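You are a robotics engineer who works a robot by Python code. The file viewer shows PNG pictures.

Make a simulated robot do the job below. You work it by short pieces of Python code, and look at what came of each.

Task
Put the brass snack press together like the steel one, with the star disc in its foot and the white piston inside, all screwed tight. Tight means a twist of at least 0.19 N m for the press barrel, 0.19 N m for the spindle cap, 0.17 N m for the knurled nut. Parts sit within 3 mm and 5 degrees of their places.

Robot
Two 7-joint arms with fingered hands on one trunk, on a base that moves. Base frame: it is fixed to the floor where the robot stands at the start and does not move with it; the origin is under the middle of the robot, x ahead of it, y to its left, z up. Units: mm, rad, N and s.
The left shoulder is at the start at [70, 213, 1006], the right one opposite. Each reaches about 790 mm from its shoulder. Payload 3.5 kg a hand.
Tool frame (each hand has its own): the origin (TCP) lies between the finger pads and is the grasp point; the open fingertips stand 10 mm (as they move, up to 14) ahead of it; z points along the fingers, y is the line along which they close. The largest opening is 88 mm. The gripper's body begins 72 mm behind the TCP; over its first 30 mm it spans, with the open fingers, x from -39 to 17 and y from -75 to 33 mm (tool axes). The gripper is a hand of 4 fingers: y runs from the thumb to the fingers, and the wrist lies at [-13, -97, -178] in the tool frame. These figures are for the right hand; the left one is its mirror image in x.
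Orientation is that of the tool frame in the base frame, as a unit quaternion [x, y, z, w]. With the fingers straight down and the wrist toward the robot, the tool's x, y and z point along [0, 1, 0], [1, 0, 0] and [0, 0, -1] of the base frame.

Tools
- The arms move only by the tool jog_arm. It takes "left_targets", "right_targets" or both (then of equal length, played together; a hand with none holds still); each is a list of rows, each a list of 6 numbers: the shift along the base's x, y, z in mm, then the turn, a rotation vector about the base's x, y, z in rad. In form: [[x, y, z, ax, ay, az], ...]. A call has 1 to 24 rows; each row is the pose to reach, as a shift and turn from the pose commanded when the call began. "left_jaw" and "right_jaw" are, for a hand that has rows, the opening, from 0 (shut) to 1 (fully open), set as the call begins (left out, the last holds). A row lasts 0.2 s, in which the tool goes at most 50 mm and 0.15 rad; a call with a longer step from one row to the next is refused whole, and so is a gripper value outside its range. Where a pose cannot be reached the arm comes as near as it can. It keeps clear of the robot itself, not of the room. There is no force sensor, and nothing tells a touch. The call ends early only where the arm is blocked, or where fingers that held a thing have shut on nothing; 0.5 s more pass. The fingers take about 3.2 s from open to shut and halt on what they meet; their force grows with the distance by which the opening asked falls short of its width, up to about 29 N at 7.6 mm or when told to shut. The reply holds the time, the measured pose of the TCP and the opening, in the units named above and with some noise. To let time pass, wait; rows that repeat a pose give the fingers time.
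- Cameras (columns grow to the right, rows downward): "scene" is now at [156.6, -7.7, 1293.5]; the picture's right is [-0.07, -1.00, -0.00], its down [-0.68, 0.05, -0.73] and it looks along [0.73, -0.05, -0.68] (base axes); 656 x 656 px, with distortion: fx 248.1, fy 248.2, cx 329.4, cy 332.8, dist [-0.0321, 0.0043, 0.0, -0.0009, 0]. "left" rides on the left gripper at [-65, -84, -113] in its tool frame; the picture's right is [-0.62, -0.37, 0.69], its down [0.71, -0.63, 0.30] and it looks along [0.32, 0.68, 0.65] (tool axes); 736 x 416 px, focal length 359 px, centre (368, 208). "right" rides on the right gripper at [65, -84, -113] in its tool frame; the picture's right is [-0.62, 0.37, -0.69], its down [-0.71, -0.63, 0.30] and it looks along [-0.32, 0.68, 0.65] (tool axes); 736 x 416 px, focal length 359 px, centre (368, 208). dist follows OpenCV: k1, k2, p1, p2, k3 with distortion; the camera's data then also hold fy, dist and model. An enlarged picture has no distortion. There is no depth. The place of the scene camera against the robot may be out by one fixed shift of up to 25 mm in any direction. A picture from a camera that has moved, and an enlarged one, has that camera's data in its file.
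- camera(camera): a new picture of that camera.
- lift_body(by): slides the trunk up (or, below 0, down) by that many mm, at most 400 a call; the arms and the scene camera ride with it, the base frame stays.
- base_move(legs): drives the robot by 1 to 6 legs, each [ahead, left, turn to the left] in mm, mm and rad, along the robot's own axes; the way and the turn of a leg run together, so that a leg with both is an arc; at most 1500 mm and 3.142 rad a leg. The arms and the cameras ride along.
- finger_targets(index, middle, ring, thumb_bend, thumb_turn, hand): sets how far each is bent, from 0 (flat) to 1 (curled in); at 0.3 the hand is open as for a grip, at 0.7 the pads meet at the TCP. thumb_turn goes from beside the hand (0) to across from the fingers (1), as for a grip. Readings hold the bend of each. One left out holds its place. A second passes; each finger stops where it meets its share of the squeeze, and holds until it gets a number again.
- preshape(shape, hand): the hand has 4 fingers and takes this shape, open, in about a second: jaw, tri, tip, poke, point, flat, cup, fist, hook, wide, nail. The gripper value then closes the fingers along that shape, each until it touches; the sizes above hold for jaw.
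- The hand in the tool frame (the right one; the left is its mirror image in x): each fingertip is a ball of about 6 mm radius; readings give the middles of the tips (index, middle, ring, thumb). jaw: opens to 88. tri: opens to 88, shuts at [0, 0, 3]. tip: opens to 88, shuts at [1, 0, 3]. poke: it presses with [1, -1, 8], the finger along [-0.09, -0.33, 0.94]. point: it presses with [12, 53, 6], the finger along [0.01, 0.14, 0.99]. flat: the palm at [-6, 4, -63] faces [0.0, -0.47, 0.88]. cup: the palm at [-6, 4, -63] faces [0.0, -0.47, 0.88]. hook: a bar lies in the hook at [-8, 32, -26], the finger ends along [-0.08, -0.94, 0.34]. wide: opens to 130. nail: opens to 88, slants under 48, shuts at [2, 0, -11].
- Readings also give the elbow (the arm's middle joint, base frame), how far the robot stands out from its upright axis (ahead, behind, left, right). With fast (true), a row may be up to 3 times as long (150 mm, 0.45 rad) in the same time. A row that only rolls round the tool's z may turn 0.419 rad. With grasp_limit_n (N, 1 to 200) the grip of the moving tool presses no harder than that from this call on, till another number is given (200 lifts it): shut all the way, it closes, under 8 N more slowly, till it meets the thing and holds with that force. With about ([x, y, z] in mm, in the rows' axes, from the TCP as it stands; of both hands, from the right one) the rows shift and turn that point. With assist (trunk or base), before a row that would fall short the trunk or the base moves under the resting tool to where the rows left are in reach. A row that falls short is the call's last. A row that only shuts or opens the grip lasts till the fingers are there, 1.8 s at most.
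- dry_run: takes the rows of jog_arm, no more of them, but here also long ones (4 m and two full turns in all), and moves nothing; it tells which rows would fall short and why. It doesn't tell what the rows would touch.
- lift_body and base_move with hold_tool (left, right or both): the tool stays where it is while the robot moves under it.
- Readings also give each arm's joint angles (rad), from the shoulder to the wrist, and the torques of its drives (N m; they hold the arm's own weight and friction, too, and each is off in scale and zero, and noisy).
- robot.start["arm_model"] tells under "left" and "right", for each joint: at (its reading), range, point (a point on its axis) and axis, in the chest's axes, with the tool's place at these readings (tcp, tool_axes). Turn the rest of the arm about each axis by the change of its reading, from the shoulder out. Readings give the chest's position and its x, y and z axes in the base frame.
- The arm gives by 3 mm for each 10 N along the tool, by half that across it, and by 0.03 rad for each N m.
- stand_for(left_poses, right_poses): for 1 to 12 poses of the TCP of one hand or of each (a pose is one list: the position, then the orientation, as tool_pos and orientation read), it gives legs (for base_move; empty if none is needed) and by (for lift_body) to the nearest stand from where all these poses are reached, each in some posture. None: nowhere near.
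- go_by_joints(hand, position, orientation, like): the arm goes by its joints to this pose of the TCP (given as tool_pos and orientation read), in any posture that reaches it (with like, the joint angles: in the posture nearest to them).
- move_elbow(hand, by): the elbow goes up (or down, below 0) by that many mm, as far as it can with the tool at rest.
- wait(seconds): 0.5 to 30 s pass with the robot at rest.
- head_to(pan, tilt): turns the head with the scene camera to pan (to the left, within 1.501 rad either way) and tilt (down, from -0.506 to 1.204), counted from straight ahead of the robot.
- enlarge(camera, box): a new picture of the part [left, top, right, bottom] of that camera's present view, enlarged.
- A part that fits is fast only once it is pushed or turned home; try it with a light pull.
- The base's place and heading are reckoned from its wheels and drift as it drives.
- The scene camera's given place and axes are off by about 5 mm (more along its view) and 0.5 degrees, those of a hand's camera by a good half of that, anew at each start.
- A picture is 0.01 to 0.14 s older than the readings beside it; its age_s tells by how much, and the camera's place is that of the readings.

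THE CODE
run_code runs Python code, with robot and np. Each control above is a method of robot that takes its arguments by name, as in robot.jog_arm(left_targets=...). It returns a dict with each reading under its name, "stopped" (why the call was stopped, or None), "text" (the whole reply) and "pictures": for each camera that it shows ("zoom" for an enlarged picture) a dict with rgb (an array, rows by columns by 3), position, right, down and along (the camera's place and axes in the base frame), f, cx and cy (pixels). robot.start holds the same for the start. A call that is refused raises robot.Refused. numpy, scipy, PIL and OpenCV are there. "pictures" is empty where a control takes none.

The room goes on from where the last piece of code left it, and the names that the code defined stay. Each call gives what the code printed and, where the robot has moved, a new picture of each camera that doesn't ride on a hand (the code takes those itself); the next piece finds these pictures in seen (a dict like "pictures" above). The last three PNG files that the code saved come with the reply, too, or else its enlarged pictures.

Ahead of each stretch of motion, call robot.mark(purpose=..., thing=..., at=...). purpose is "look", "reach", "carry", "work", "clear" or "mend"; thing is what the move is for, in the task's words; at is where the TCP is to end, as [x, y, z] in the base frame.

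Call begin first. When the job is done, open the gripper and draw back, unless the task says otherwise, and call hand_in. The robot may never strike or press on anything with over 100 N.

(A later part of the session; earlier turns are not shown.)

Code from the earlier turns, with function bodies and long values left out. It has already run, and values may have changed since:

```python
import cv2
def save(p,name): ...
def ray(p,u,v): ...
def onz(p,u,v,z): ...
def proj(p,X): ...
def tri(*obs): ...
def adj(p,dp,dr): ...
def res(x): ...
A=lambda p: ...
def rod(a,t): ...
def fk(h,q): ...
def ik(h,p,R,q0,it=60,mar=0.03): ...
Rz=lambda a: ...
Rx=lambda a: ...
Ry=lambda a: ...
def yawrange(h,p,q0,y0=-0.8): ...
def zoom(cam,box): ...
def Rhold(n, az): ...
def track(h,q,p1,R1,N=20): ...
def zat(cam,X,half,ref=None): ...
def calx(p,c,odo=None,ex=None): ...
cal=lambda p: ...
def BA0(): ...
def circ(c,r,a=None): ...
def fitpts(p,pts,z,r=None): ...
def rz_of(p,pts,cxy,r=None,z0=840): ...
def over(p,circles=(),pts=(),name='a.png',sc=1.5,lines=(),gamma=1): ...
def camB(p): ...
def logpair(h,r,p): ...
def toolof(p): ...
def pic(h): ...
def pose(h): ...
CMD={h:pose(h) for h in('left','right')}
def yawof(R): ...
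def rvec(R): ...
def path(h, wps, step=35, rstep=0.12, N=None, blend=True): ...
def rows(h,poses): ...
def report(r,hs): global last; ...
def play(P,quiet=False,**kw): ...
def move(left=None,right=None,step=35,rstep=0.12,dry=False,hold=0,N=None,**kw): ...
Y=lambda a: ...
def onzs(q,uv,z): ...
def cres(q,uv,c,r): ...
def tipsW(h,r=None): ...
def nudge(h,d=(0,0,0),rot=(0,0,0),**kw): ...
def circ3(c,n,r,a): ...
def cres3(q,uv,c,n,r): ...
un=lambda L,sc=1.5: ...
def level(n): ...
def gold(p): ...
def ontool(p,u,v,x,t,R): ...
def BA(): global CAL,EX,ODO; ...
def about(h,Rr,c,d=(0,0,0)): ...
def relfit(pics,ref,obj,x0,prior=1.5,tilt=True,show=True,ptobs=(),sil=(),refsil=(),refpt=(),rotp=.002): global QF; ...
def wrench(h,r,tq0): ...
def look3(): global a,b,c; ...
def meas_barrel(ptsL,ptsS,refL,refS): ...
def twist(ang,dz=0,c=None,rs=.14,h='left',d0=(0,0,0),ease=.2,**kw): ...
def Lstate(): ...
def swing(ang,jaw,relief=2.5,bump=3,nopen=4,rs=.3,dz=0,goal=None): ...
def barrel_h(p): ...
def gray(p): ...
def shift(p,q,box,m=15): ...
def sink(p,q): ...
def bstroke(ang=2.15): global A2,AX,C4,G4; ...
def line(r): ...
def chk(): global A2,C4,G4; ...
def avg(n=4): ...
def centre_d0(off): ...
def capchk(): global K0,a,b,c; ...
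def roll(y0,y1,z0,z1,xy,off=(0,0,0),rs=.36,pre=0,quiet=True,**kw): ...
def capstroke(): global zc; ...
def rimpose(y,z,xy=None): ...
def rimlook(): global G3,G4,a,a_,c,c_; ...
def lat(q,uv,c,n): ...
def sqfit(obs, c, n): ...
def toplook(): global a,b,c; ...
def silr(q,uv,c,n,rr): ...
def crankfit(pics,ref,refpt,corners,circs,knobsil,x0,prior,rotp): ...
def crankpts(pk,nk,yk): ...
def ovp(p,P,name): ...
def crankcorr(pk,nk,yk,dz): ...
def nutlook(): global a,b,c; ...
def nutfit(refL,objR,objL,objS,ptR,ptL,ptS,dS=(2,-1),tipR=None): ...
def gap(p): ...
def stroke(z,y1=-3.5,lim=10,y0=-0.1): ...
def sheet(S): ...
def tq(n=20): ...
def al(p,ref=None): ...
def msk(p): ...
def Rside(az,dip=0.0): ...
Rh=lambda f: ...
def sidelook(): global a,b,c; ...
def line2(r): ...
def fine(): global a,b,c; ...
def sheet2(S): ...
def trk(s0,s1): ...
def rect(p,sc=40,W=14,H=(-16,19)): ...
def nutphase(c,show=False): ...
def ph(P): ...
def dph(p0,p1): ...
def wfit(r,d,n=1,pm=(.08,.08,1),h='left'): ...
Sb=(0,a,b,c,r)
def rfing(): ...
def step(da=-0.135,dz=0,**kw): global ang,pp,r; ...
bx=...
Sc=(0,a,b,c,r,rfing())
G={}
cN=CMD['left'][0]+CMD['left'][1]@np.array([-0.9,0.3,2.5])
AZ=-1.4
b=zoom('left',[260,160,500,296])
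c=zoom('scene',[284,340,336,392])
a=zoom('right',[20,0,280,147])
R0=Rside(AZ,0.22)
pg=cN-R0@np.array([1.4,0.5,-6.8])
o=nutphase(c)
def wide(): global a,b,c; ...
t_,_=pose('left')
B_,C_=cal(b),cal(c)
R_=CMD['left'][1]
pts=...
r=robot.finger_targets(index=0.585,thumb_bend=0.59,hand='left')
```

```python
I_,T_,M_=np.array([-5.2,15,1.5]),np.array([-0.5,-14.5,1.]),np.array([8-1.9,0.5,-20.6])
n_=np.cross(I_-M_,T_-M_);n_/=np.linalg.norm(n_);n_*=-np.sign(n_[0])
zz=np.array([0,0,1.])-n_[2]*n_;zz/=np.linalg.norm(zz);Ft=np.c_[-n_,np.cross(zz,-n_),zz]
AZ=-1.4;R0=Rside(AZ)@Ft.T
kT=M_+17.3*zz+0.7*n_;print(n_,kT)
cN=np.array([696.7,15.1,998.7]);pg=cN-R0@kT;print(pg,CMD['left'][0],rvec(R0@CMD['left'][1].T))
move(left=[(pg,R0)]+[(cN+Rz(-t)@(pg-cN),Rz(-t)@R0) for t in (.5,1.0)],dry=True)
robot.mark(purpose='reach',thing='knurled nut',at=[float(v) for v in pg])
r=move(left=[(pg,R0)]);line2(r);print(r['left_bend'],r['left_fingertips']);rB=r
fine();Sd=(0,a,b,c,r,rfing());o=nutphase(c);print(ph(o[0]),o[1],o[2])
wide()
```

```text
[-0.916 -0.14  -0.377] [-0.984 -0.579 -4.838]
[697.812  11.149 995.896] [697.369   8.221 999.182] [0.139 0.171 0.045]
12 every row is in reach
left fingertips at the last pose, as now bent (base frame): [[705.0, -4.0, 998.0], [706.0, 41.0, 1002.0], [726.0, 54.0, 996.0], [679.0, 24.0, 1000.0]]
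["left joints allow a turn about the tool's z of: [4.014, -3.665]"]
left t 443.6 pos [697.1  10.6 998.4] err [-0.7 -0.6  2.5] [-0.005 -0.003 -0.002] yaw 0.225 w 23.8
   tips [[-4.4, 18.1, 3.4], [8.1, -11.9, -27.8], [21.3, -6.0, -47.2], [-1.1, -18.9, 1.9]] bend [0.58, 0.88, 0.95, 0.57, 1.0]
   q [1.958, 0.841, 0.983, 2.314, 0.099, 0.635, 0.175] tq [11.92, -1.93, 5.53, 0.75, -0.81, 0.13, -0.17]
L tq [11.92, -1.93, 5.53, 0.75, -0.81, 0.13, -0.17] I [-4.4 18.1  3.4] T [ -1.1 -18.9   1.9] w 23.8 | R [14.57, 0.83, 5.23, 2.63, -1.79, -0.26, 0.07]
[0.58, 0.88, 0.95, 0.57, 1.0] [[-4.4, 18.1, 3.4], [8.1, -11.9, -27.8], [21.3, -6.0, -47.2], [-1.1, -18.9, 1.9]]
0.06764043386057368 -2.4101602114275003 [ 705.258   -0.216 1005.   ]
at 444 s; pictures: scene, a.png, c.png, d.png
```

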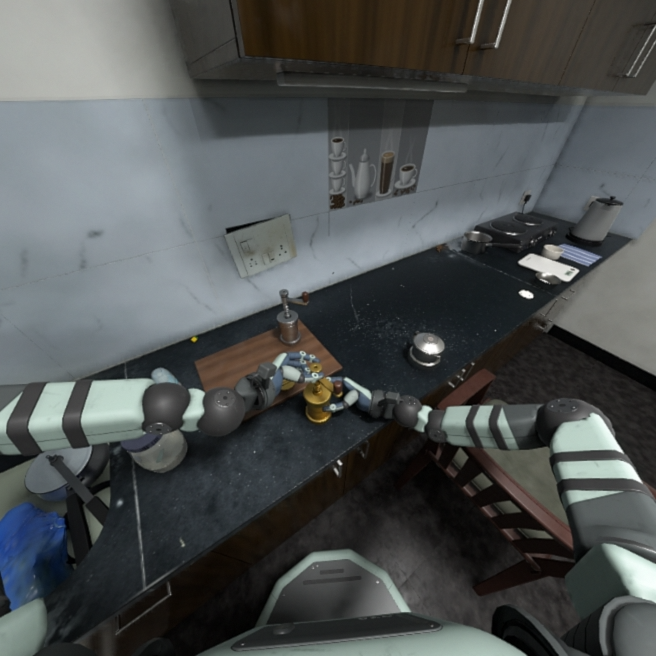

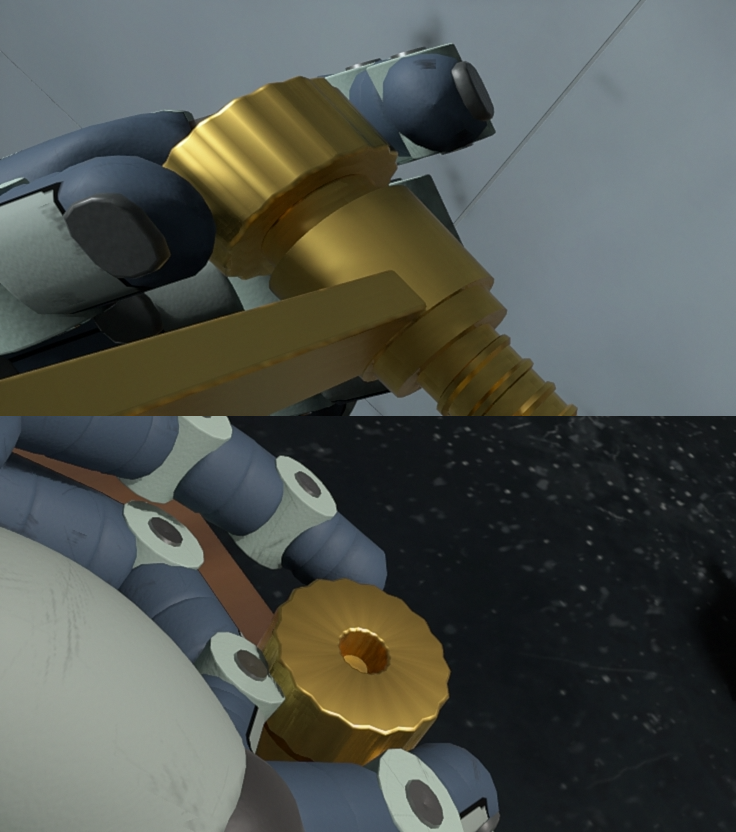

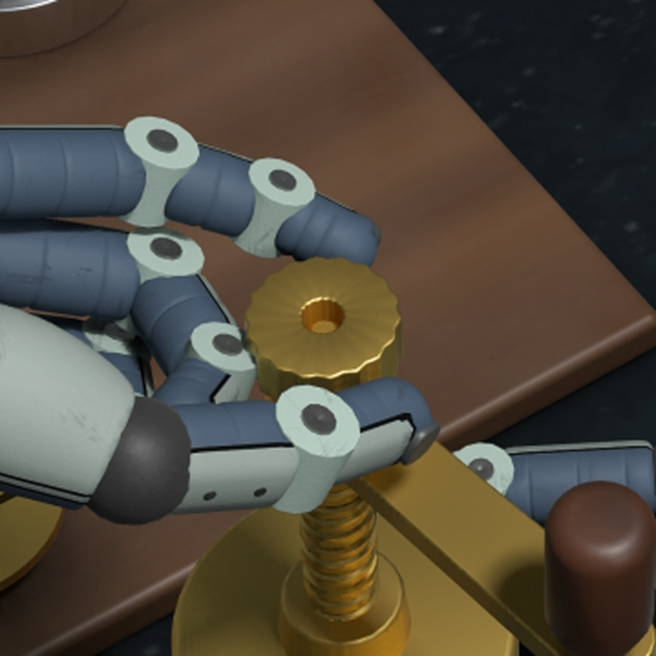

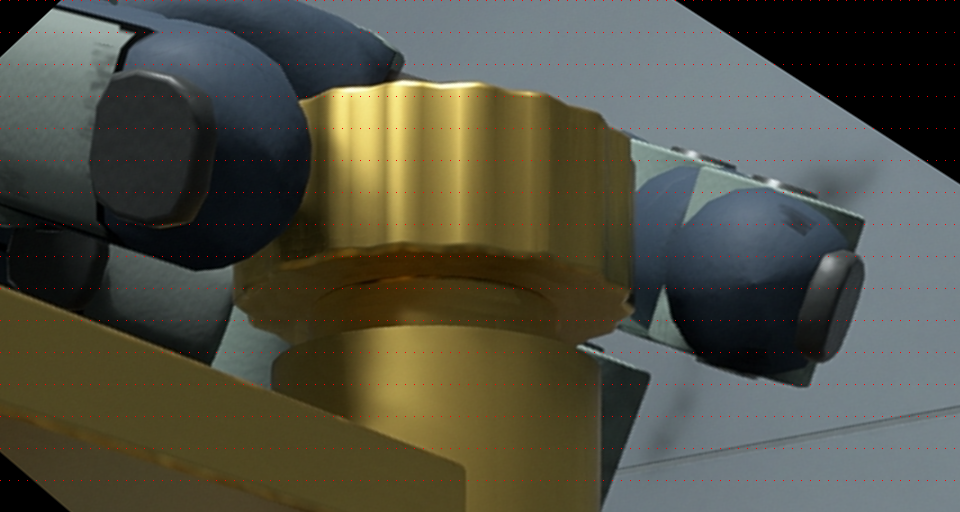

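```python
r=robot.finger_targets(index=0.68,thumb_bend=0.69,hand='left');line2(r);print(r['left_bend'],r['left_fingertips'])
fine();Se=(0,a,b,c,r,rfing());o=nutphase(c);print(ph(o[0]),o[1],o[2])
print(wfit(r,np.array(r['left_joint torques'])-np.array(rB['left_joint torques']),pm=(.15,.15,.15)))
wide()
```

```text
L tq [11.53, -1.03, 4.77, -0.72, -0.31, 0.63, -0.21] I [-5.3 16.   5.2] T [-0.2 -9.   2.3] w 12.4 | R [13.59, 0.26, 4.68, 3.26, -1.64, -0.73, -0.03]
[0.57, 0.88, 0.95, 0.69, 1.0] [[-5.3, 16.0, 5.2], [7.7, -10.8, -29.3], [21.3, -6.0, -47.2], [-0.2, -9.0, 2.3]]
0.09405740697374444 -2.602810971768219 [ 709.97     0.774 1005.   ]
(array([ 2.92,  1.24, -1.7 ,  0.02, -0.01, -0.02]), array([1.2 , 1.79, 0.94, 0.11, 0.11, 0.13]))
at 445 s; pictures: scene, a.png, c.png, d.png
```

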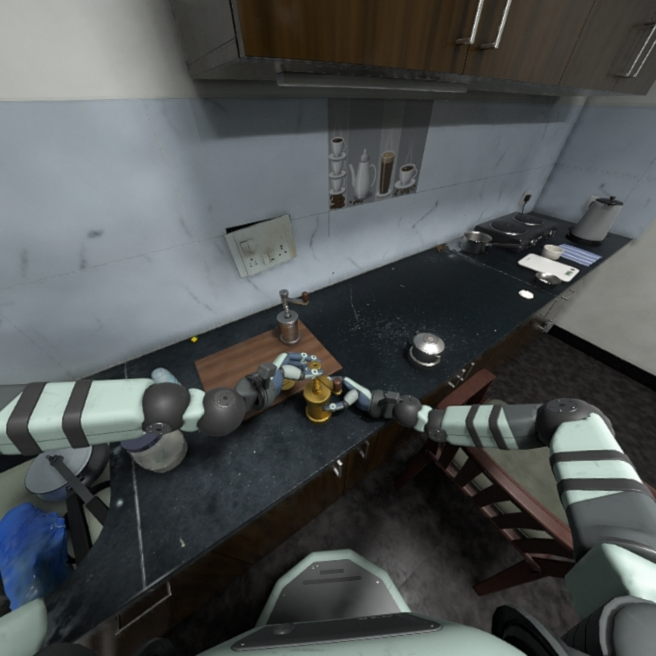

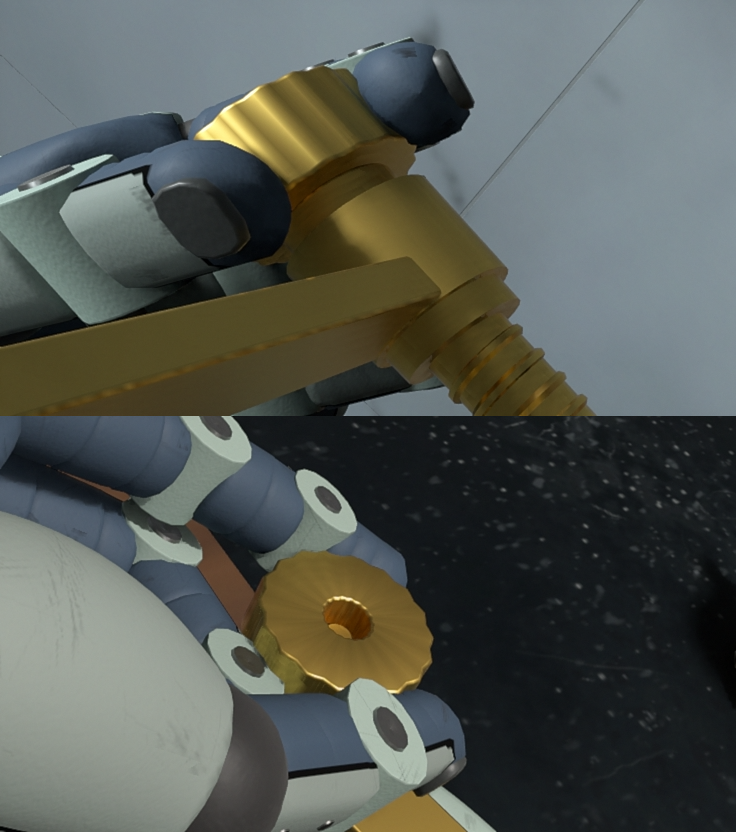

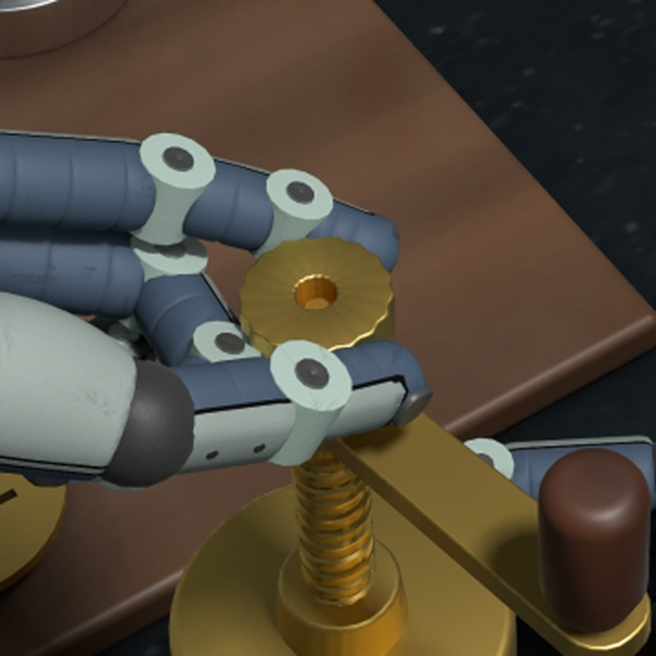

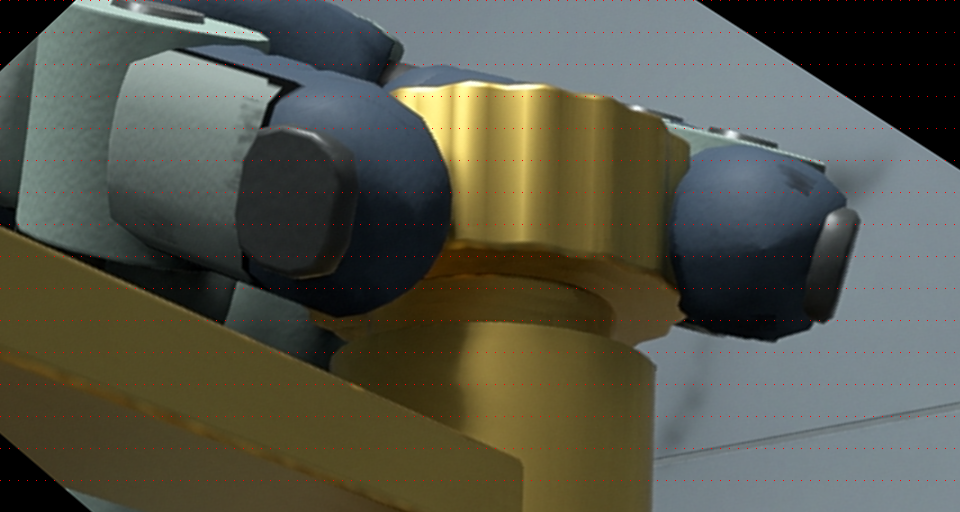

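```python
r=nudge('left',(-4.0,-1.2,0),grasp_limit_n=26,quiet=True);line2(r);print(r['left_bend'],r['left_fingertips'])
r=robot.finger_targets(index=0.72,thumb_bend=0.72,hand='left');line2(r);print(r['left_bend'],r['left_fingertips'])
fine();Se=(0,a,b,c,r,rfing());o=nutphase(c);print(ph(o[0]),o[1],o[2])
print(wfit(r,np.array(r['left_joint torques'])-np.array(rB['left_joint torques']),pm=(.15,.15,.15)))
wide()
```

```text
L tq [10.71, -1.58, 5.13, -0.05, -0.51, 0.48, -0.19] I [-6.3 15.7  4.8] T [  0.9 -11.3   2. ] w 12.7 | R [13.59, 0.3, 5.49, 2.56, -1.84, -0.11, 0.04]
[0.59, 0.89, 0.95, 0.65, 1.0] [[-6.3, 15.7, 4.8], [8.0, -12.2, -30.0], [21.3, -6.0, -47.2], [0.9, -11.3, 2.0]]
L tq [10.79, -0.69, 4.83, -0.65, -0.63, 0.55, -0.24] I [-6.3 15.7  4.8] T [-0.3 -9.3  4.4] w 10.4 | R [14.2, 1.05, 5.07, 2.5, -1.69, -0.28, 0.03]
[0.59, 0.88, 0.95, 0.7, 1.0] [[-6.3, 15.7, 4.8], [8.1, -12.1, -29.0], [21.3, -6.0, -47.2], [-0.3, -9.3, 4.4]]
nan -2.381304461847738 [ 706.017   -0.098 1005.   ]
(array([ 3.25,  0.14, -1.75, -0.04, -0.08, -0.05]), array([1.18, 1.78, 0.94, 0.11, 0.11, 0.13]))
at 446 s; pictures: scene, a.png, c.png, d.png
```

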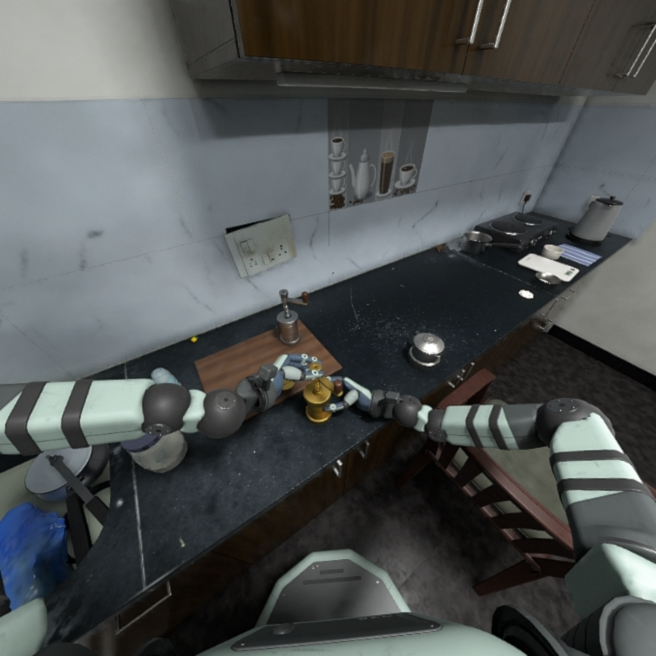

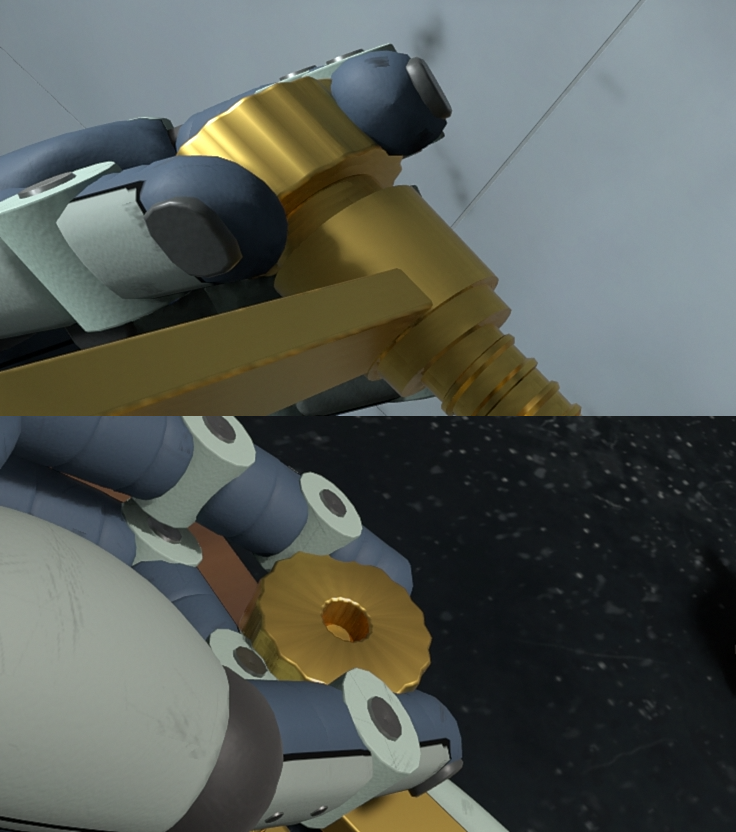

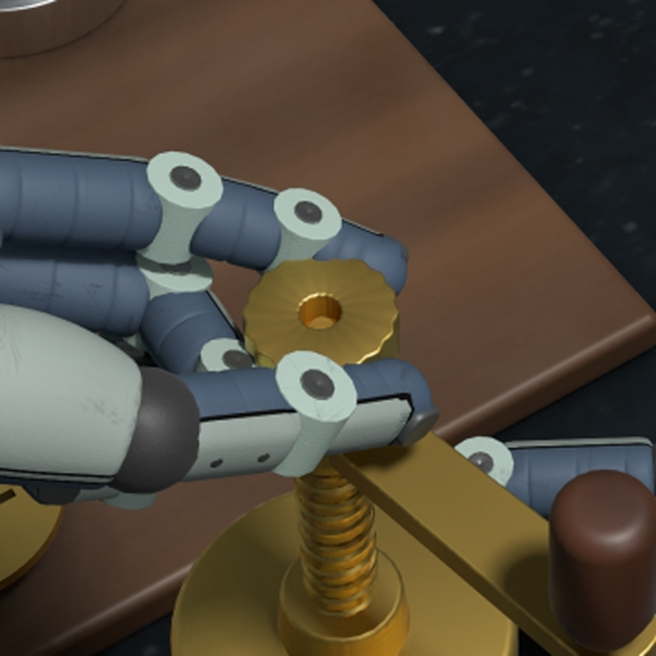

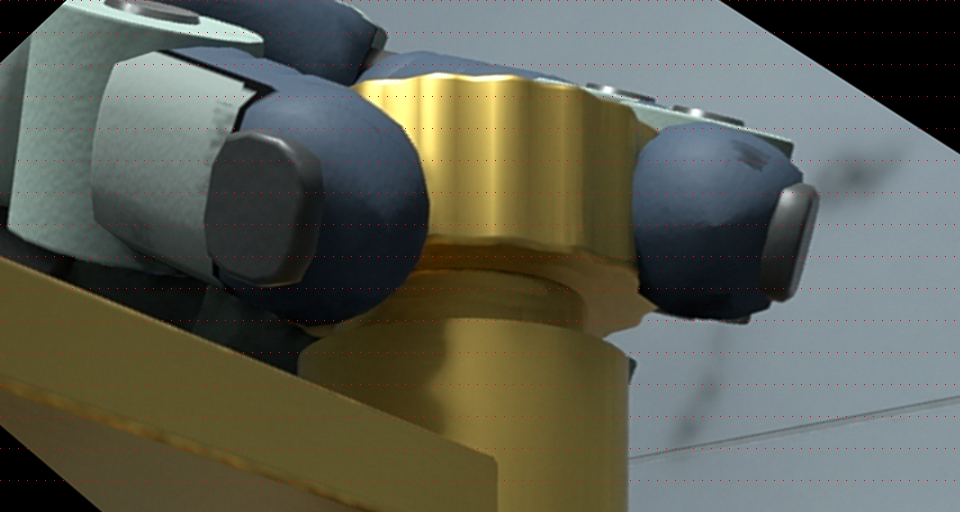

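```python
def fine2():
    global a,b,c
    a=zoom('right',[20,0,240,124]);b=zoom('left',[315,222,435,290]);c=zoom('scene',[298,350,346,398])
def ph2(P,sec):
    Pf=cv2.GaussianBlur(P.astype(np.float32),(0,0),1.0);g=np.linalg.norm(np.gradient(Pf,axis=0),axis=2)[14:38]
    idx=np.arange(*sec)%360;g=g[:,idx];w=np.clip(g-0.6*g.max(0),0,None);rr=(w*np.arange(14,38)[:,None]).sum(0)/w.sum(0)
    th=np.radians(np.arange(*sec));A_=np.c_[np.ones(len(th)),th,th**2,np.cos(18*th),np.sin(18*th)];W=np.ones(len(th))
    for i in range(5):
        x=np.linalg.lstsq(A_*W[:,None],rr*W,rcond=None)[0];W=1/np.sqrt(1+((A_@x-rr)/2)**2)
    return round(np.arctan2(x[4],x[3])/18,3),round(np.hypot(x[3],x[4]),1)
fine2();S0=(0,a,b,c,r,rfing());S=[S0];ALL3=[S0];ang=0
print([ph2(nutphase(s[3])[0],(-70,70)) for s in (Sb,Sc,Sd,Se,S0)])
robot.mark(purpose='work',thing='knurled nut',at=[float(v) for v in CMD['left'][0]])
def step(da=-0.12,dz=0,**kw):
    global ang,r
    r=twist(da,dz,cN,rs=.145,ease=0,quiet=True,**kw);ang+=da;line2(r);fine2();S.append((ang,a,b,c,r,rfing()));ALL3.append(S[-1])
    h=shift(S0[2],b,(320,110,440,220),30);o=nutphase(c)
    print('   ang',round(ang,2),'knurl',ph2(o[0],(-70,70)),'crank',round(o[1],3),o[2][:2].round(1),h,[tuple(float(v) for v in shift(S0[5],S[-1][5],bx[k],10)[:2]) for k in('thumbDIP','idxDIP','bg2')])
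    T=np.array(r['left_fingertips']);return T[0,1]-T[3,1]>21 and np.hypot(*(o[2][:2]-[705.3,-0.2]))<3.5
for i in range(3):
    if not step():break
sheet2(S[-4:])
```

```text
[(np.float64(0.084), np.float64(3.1)), (np.float64(0.068), np.float64(3.1)), (np.float64(0.073), np.float64(3.0)), (np.float64(0.1), np.float64(3.3)), (np.float64(0.101), np.float64(3.2))]
L tq [11.56, -0.88, 5.88, -0.11, -1.25, 0.56, -0.18] I [-6.3 15.7  4.8] T [ 0.3 -7.8  4.5] w 9.8 | R [13.77, 0.78, 4.53, 2.89, -1.56, -0.28, -0.07]
   ang -0.12 knurl (np.float64(0.073), np.float64(3.0)) crank -2.407 [707.6   0.2] [-5.47 -6.86  0.96] [(-0.32, -0.92), (0.05, -0.18), (-1.99, 1.26)]
L tq [12.71, -1.03, 5.97, -0.29, -1.26, 0.23, -0.25] I [-6.3 15.7  4.8] T [-1.7 -7.6  3.1] w 9.9 | R [13.6, 1.35, 4.73, 3.06, -1.74, -0.43, -0.06]
   ang -0.24 knurl (np.float64(0.029), np.float64(3.2)) crank -2.437 [707.6   0.9] [ -8.38 -12.86   0.92] [(-1.08, -1.03), (0.16, -0.64), (-3.11, 1.96)]
L tq [12.88, -1.13, 6.25, -0.44, -1.19, 0.36, -0.25] I [-5.6 15.4  4.8] T [-0.1 -7.7  1.8] w 10.0 | R [13.98, 1.19, 4.66, 2.78, -1.73, -0.5, -0.02]
   ang -0.36 knurl (np.float64(-0.001), np.float64(4.1)) crank -2.453 [706.5   1.6] [-15.94  -4.02   0.91] [(-0.84, -1.05), (-0.05, -0.85), (-3.62, 2.16)]
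at 448 s; pictures: scene, a.png
```

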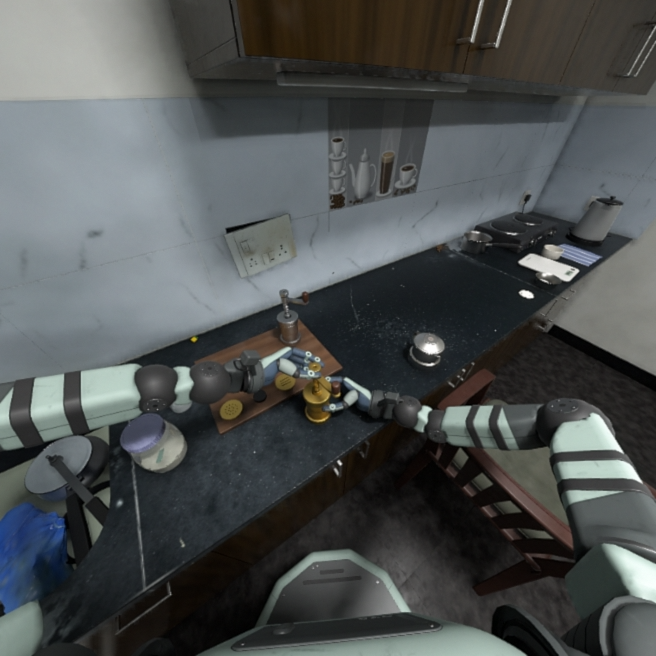

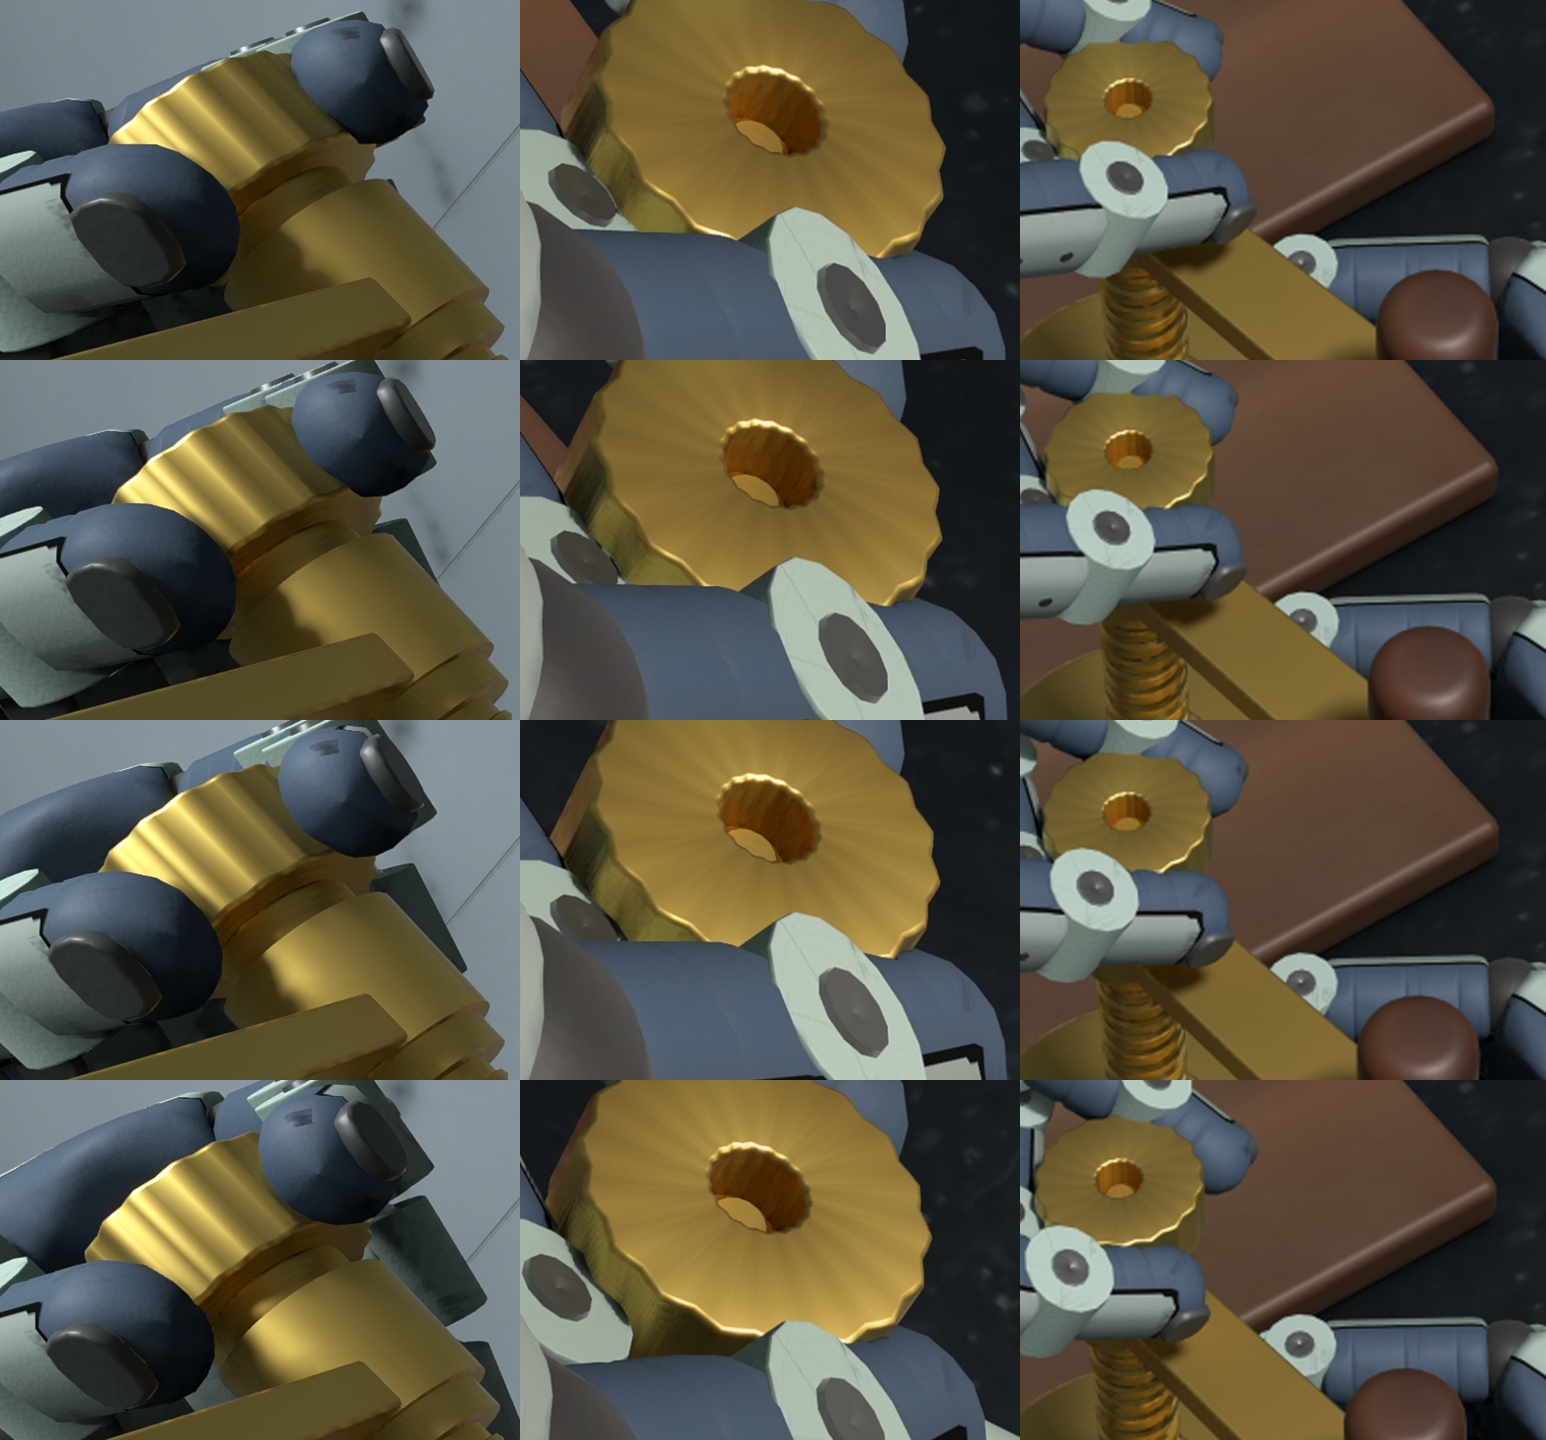

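```python
def ringz():return zoom('right',[330,330,480,415])
Rg=[ringz()]
print(r['left_bend'],r['left_fingertips'])
for i in range(2):
    ok=step();Rg.append(ringz());print(r['left_bend'],r['left_fingertips'])
    if not ok:break
sheet2(S[-3:]);save(np.vstack([g['rgb'] for g in Rg]),'b.png')
```

```text
[0.59, 0.9, 0.95, 0.66, 1.0] [[-5.6, 15.4, 4.8], [7.7, -11.8, -33.1], [21.3, -6.0, -47.2], [-0.1, -7.7, 1.8]]
L tq [13.18, -1.41, 7.04, -0.36, -1.71, 0.16, -0.21] I [-5.7 16.   4.8] T [-0.1 -7.7  1.8] w 9.8 | R [14.08, 1.51, 4.65, 2.91, -1.62, -0.66, -0.05]
   ang -0.48 knurl (np.float64(0.02), np.float64(1.3)) crank -2.477 [707.9   1.3] [-21.01 -13.24   0.92] [(-0.54, -1.64), (-0.02, -1.0), (-4.41, 3.12)]
[0.58, 0.9, 0.95, 0.67, 1.0] [[-5.7, 16.0, 4.8], [7.7, -13.5, -32.5], [21.3, -6.0, -47.2], [-0.1, -7.7, 1.8]]
L tq [14.1, -1.53, 6.46, -0.96, -1.27, 0.23, -0.19] I [-5.4 17.3  4.5] T [-0.6 -7.   1.5] w 10.1 | R [13.55, 0.92, 4.76, 3.14, -1.63, -0.91, -0.05]
   ang -0.6 knurl (np.float64(-0.053), np.float64(1.7)) crank -2.478 [708.4   1.4] [-29.18 -26.33   0.88] [(-0.57, -1.86), (0.01, -1.06), (-4.64, 2.87)]
[0.58, 0.89, 0.95, 0.67, 1.0] [[-5.4, 17.3, 4.5], [8.1, -13.9, -31.0], [21.3, -6.0, -47.2], [-0.6, -7.0, 1.5]]
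at 450 s; pictures: scene, a.png, b.png
```

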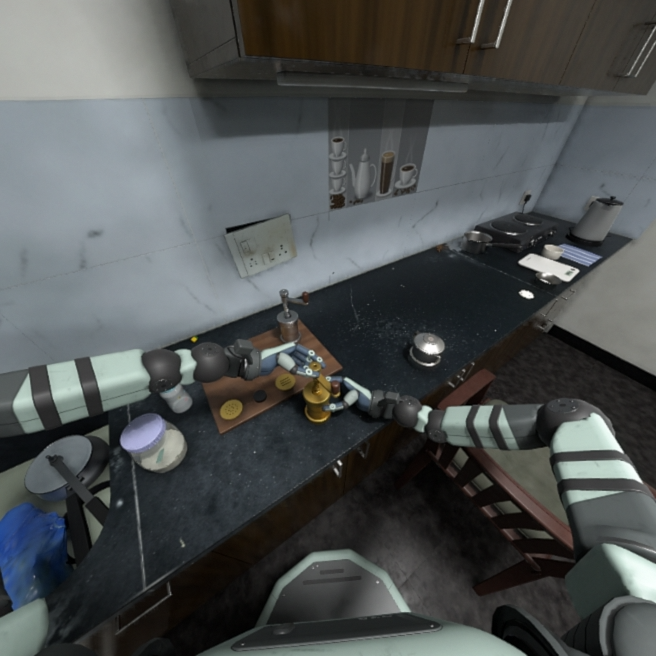

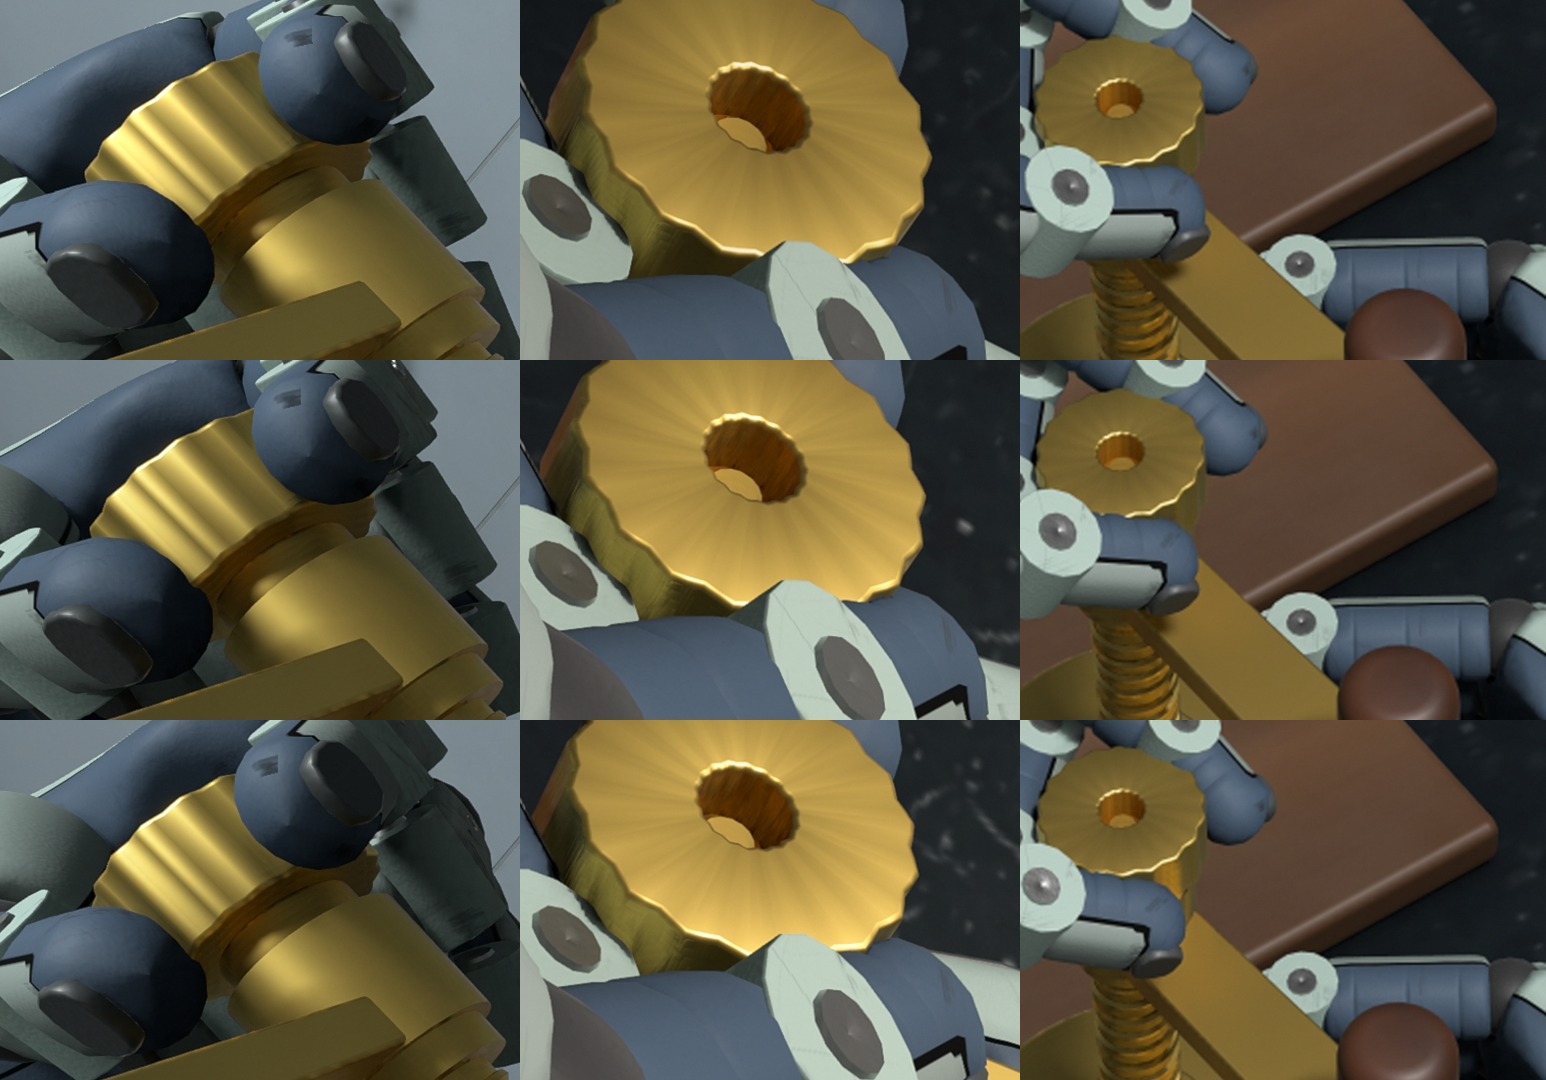

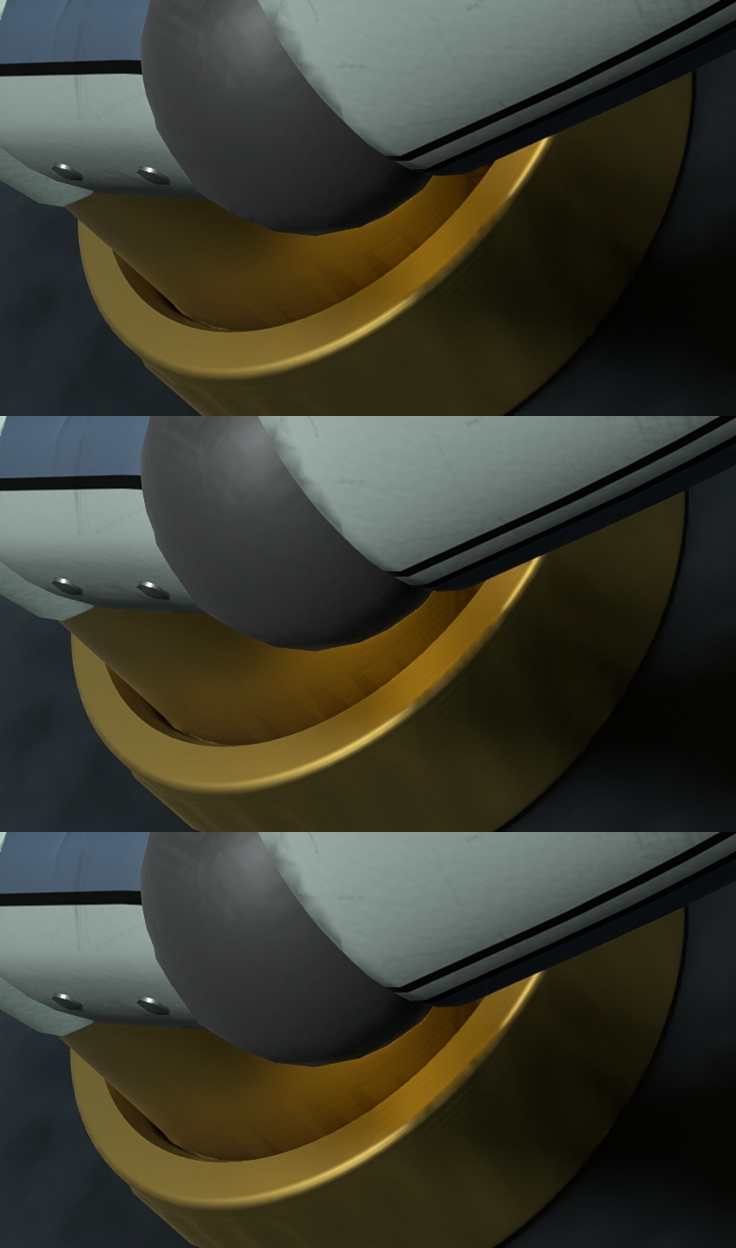

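```python
out3=[nutphase(s[3]) for s in [Sd]+ALL3]
save(np.ascontiguousarray(np.vstack([cv2.resize(o[0],None,fx=3,fy=2,interpolation=cv2.INTER_CUBIC) for o in out3])),'d.png')
print([(ph2(o[0],(215,290)),ph2(o[0],(-30,80)),round(o[1],3)) for o in out3].__repr__().replace('np.float64',''))
rT=r;bT=b;aT=a;AX=[(0,a,b,c,r)]
def axstep(d):
    global r
    r=nudge('left',d,quiet=True);line2(r);fine2();AX.append((CMD['left'][0][2],a,b,c,r));o=nutphase(c)
    print('  ',wfit(r,np.array(r['left_joint torques'])-np.array(rT['left_joint torques']),pm=(.15,.15,.3))[0],r['left_tool_pos'],shift(bT,b,(290,90,410,200),40),'crank',round(o[1],3),o[2][:2].round(1),ph2(o[0],(215,290)))
axstep((-2.2,-1.2,-2.0))
axstep((0,0,-2.0))
im=np.vstack([rect(s[1],16,W=26,H=(-4,22)) for s in AX]).copy()
for v in range(0,im.shape[0],32):im[v,::9]=(255,0,0)
save(im,'e.png');sheet2(AX)
```

```text
[(((0.069), (2.9)), ((0.073), (2.8)), (-2.41)), (((0.105), (3.0)), ((0.119), (1.2)), (-2.381)), (((0.078), (2.5)), ((0.115), (1.9)), (-2.407)), (((0.038), (2.7)), ((0.029), (2.3)), (-2.437)), (((0.01), (2.8)), ((-0.031), (3.5)), (-2.453)), (((-0.017), (2.8)), ((0.1), (0.5)), (-2.477)), (((-0.013), (2.8)), ((-0.092), (0.4)), (-2.478))]
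L tq [12.42, -2.02, 5.42, -0.26, -0.6, 0.08, -0.31] I [-5.4 17.3  4.5] T [-0.6 -7.   1.5] w 10.1 | R [13.35, 0.34, 4.9, 2.75, -1.77, -0.87, 0.0]
   [-0.89 -1.05 -3.17 -0.01 -0.03 -0.  ] [690.2, 14.0, 996.3] [-0.51 -0.06  1.  ] crank -2.481 [707.    0.4] (np.float64(-0.022), np.float64(2.6))
L tq [11.06, -2.99, 4.58, -0.33, -0.26, 0.28, -0.31] I [-5.4 17.3  4.5] T [-0.6 -7.   1.5] w 10.0 | R [13.64, 0.02, 5.03, 3.15, -1.65, -0.78, 0.0]
   [ 0.75 -4.1  -6.27 -0.07  0.01 -0.03] [690.3, 14.1, 996.1] [-0.38  0.    1.  ] crank -2.48 [706.9   0.7] (np.float64(-0.02), np.float64(2.8))
at 451 s; pictures: scene, d.png, e.png, a.png
```

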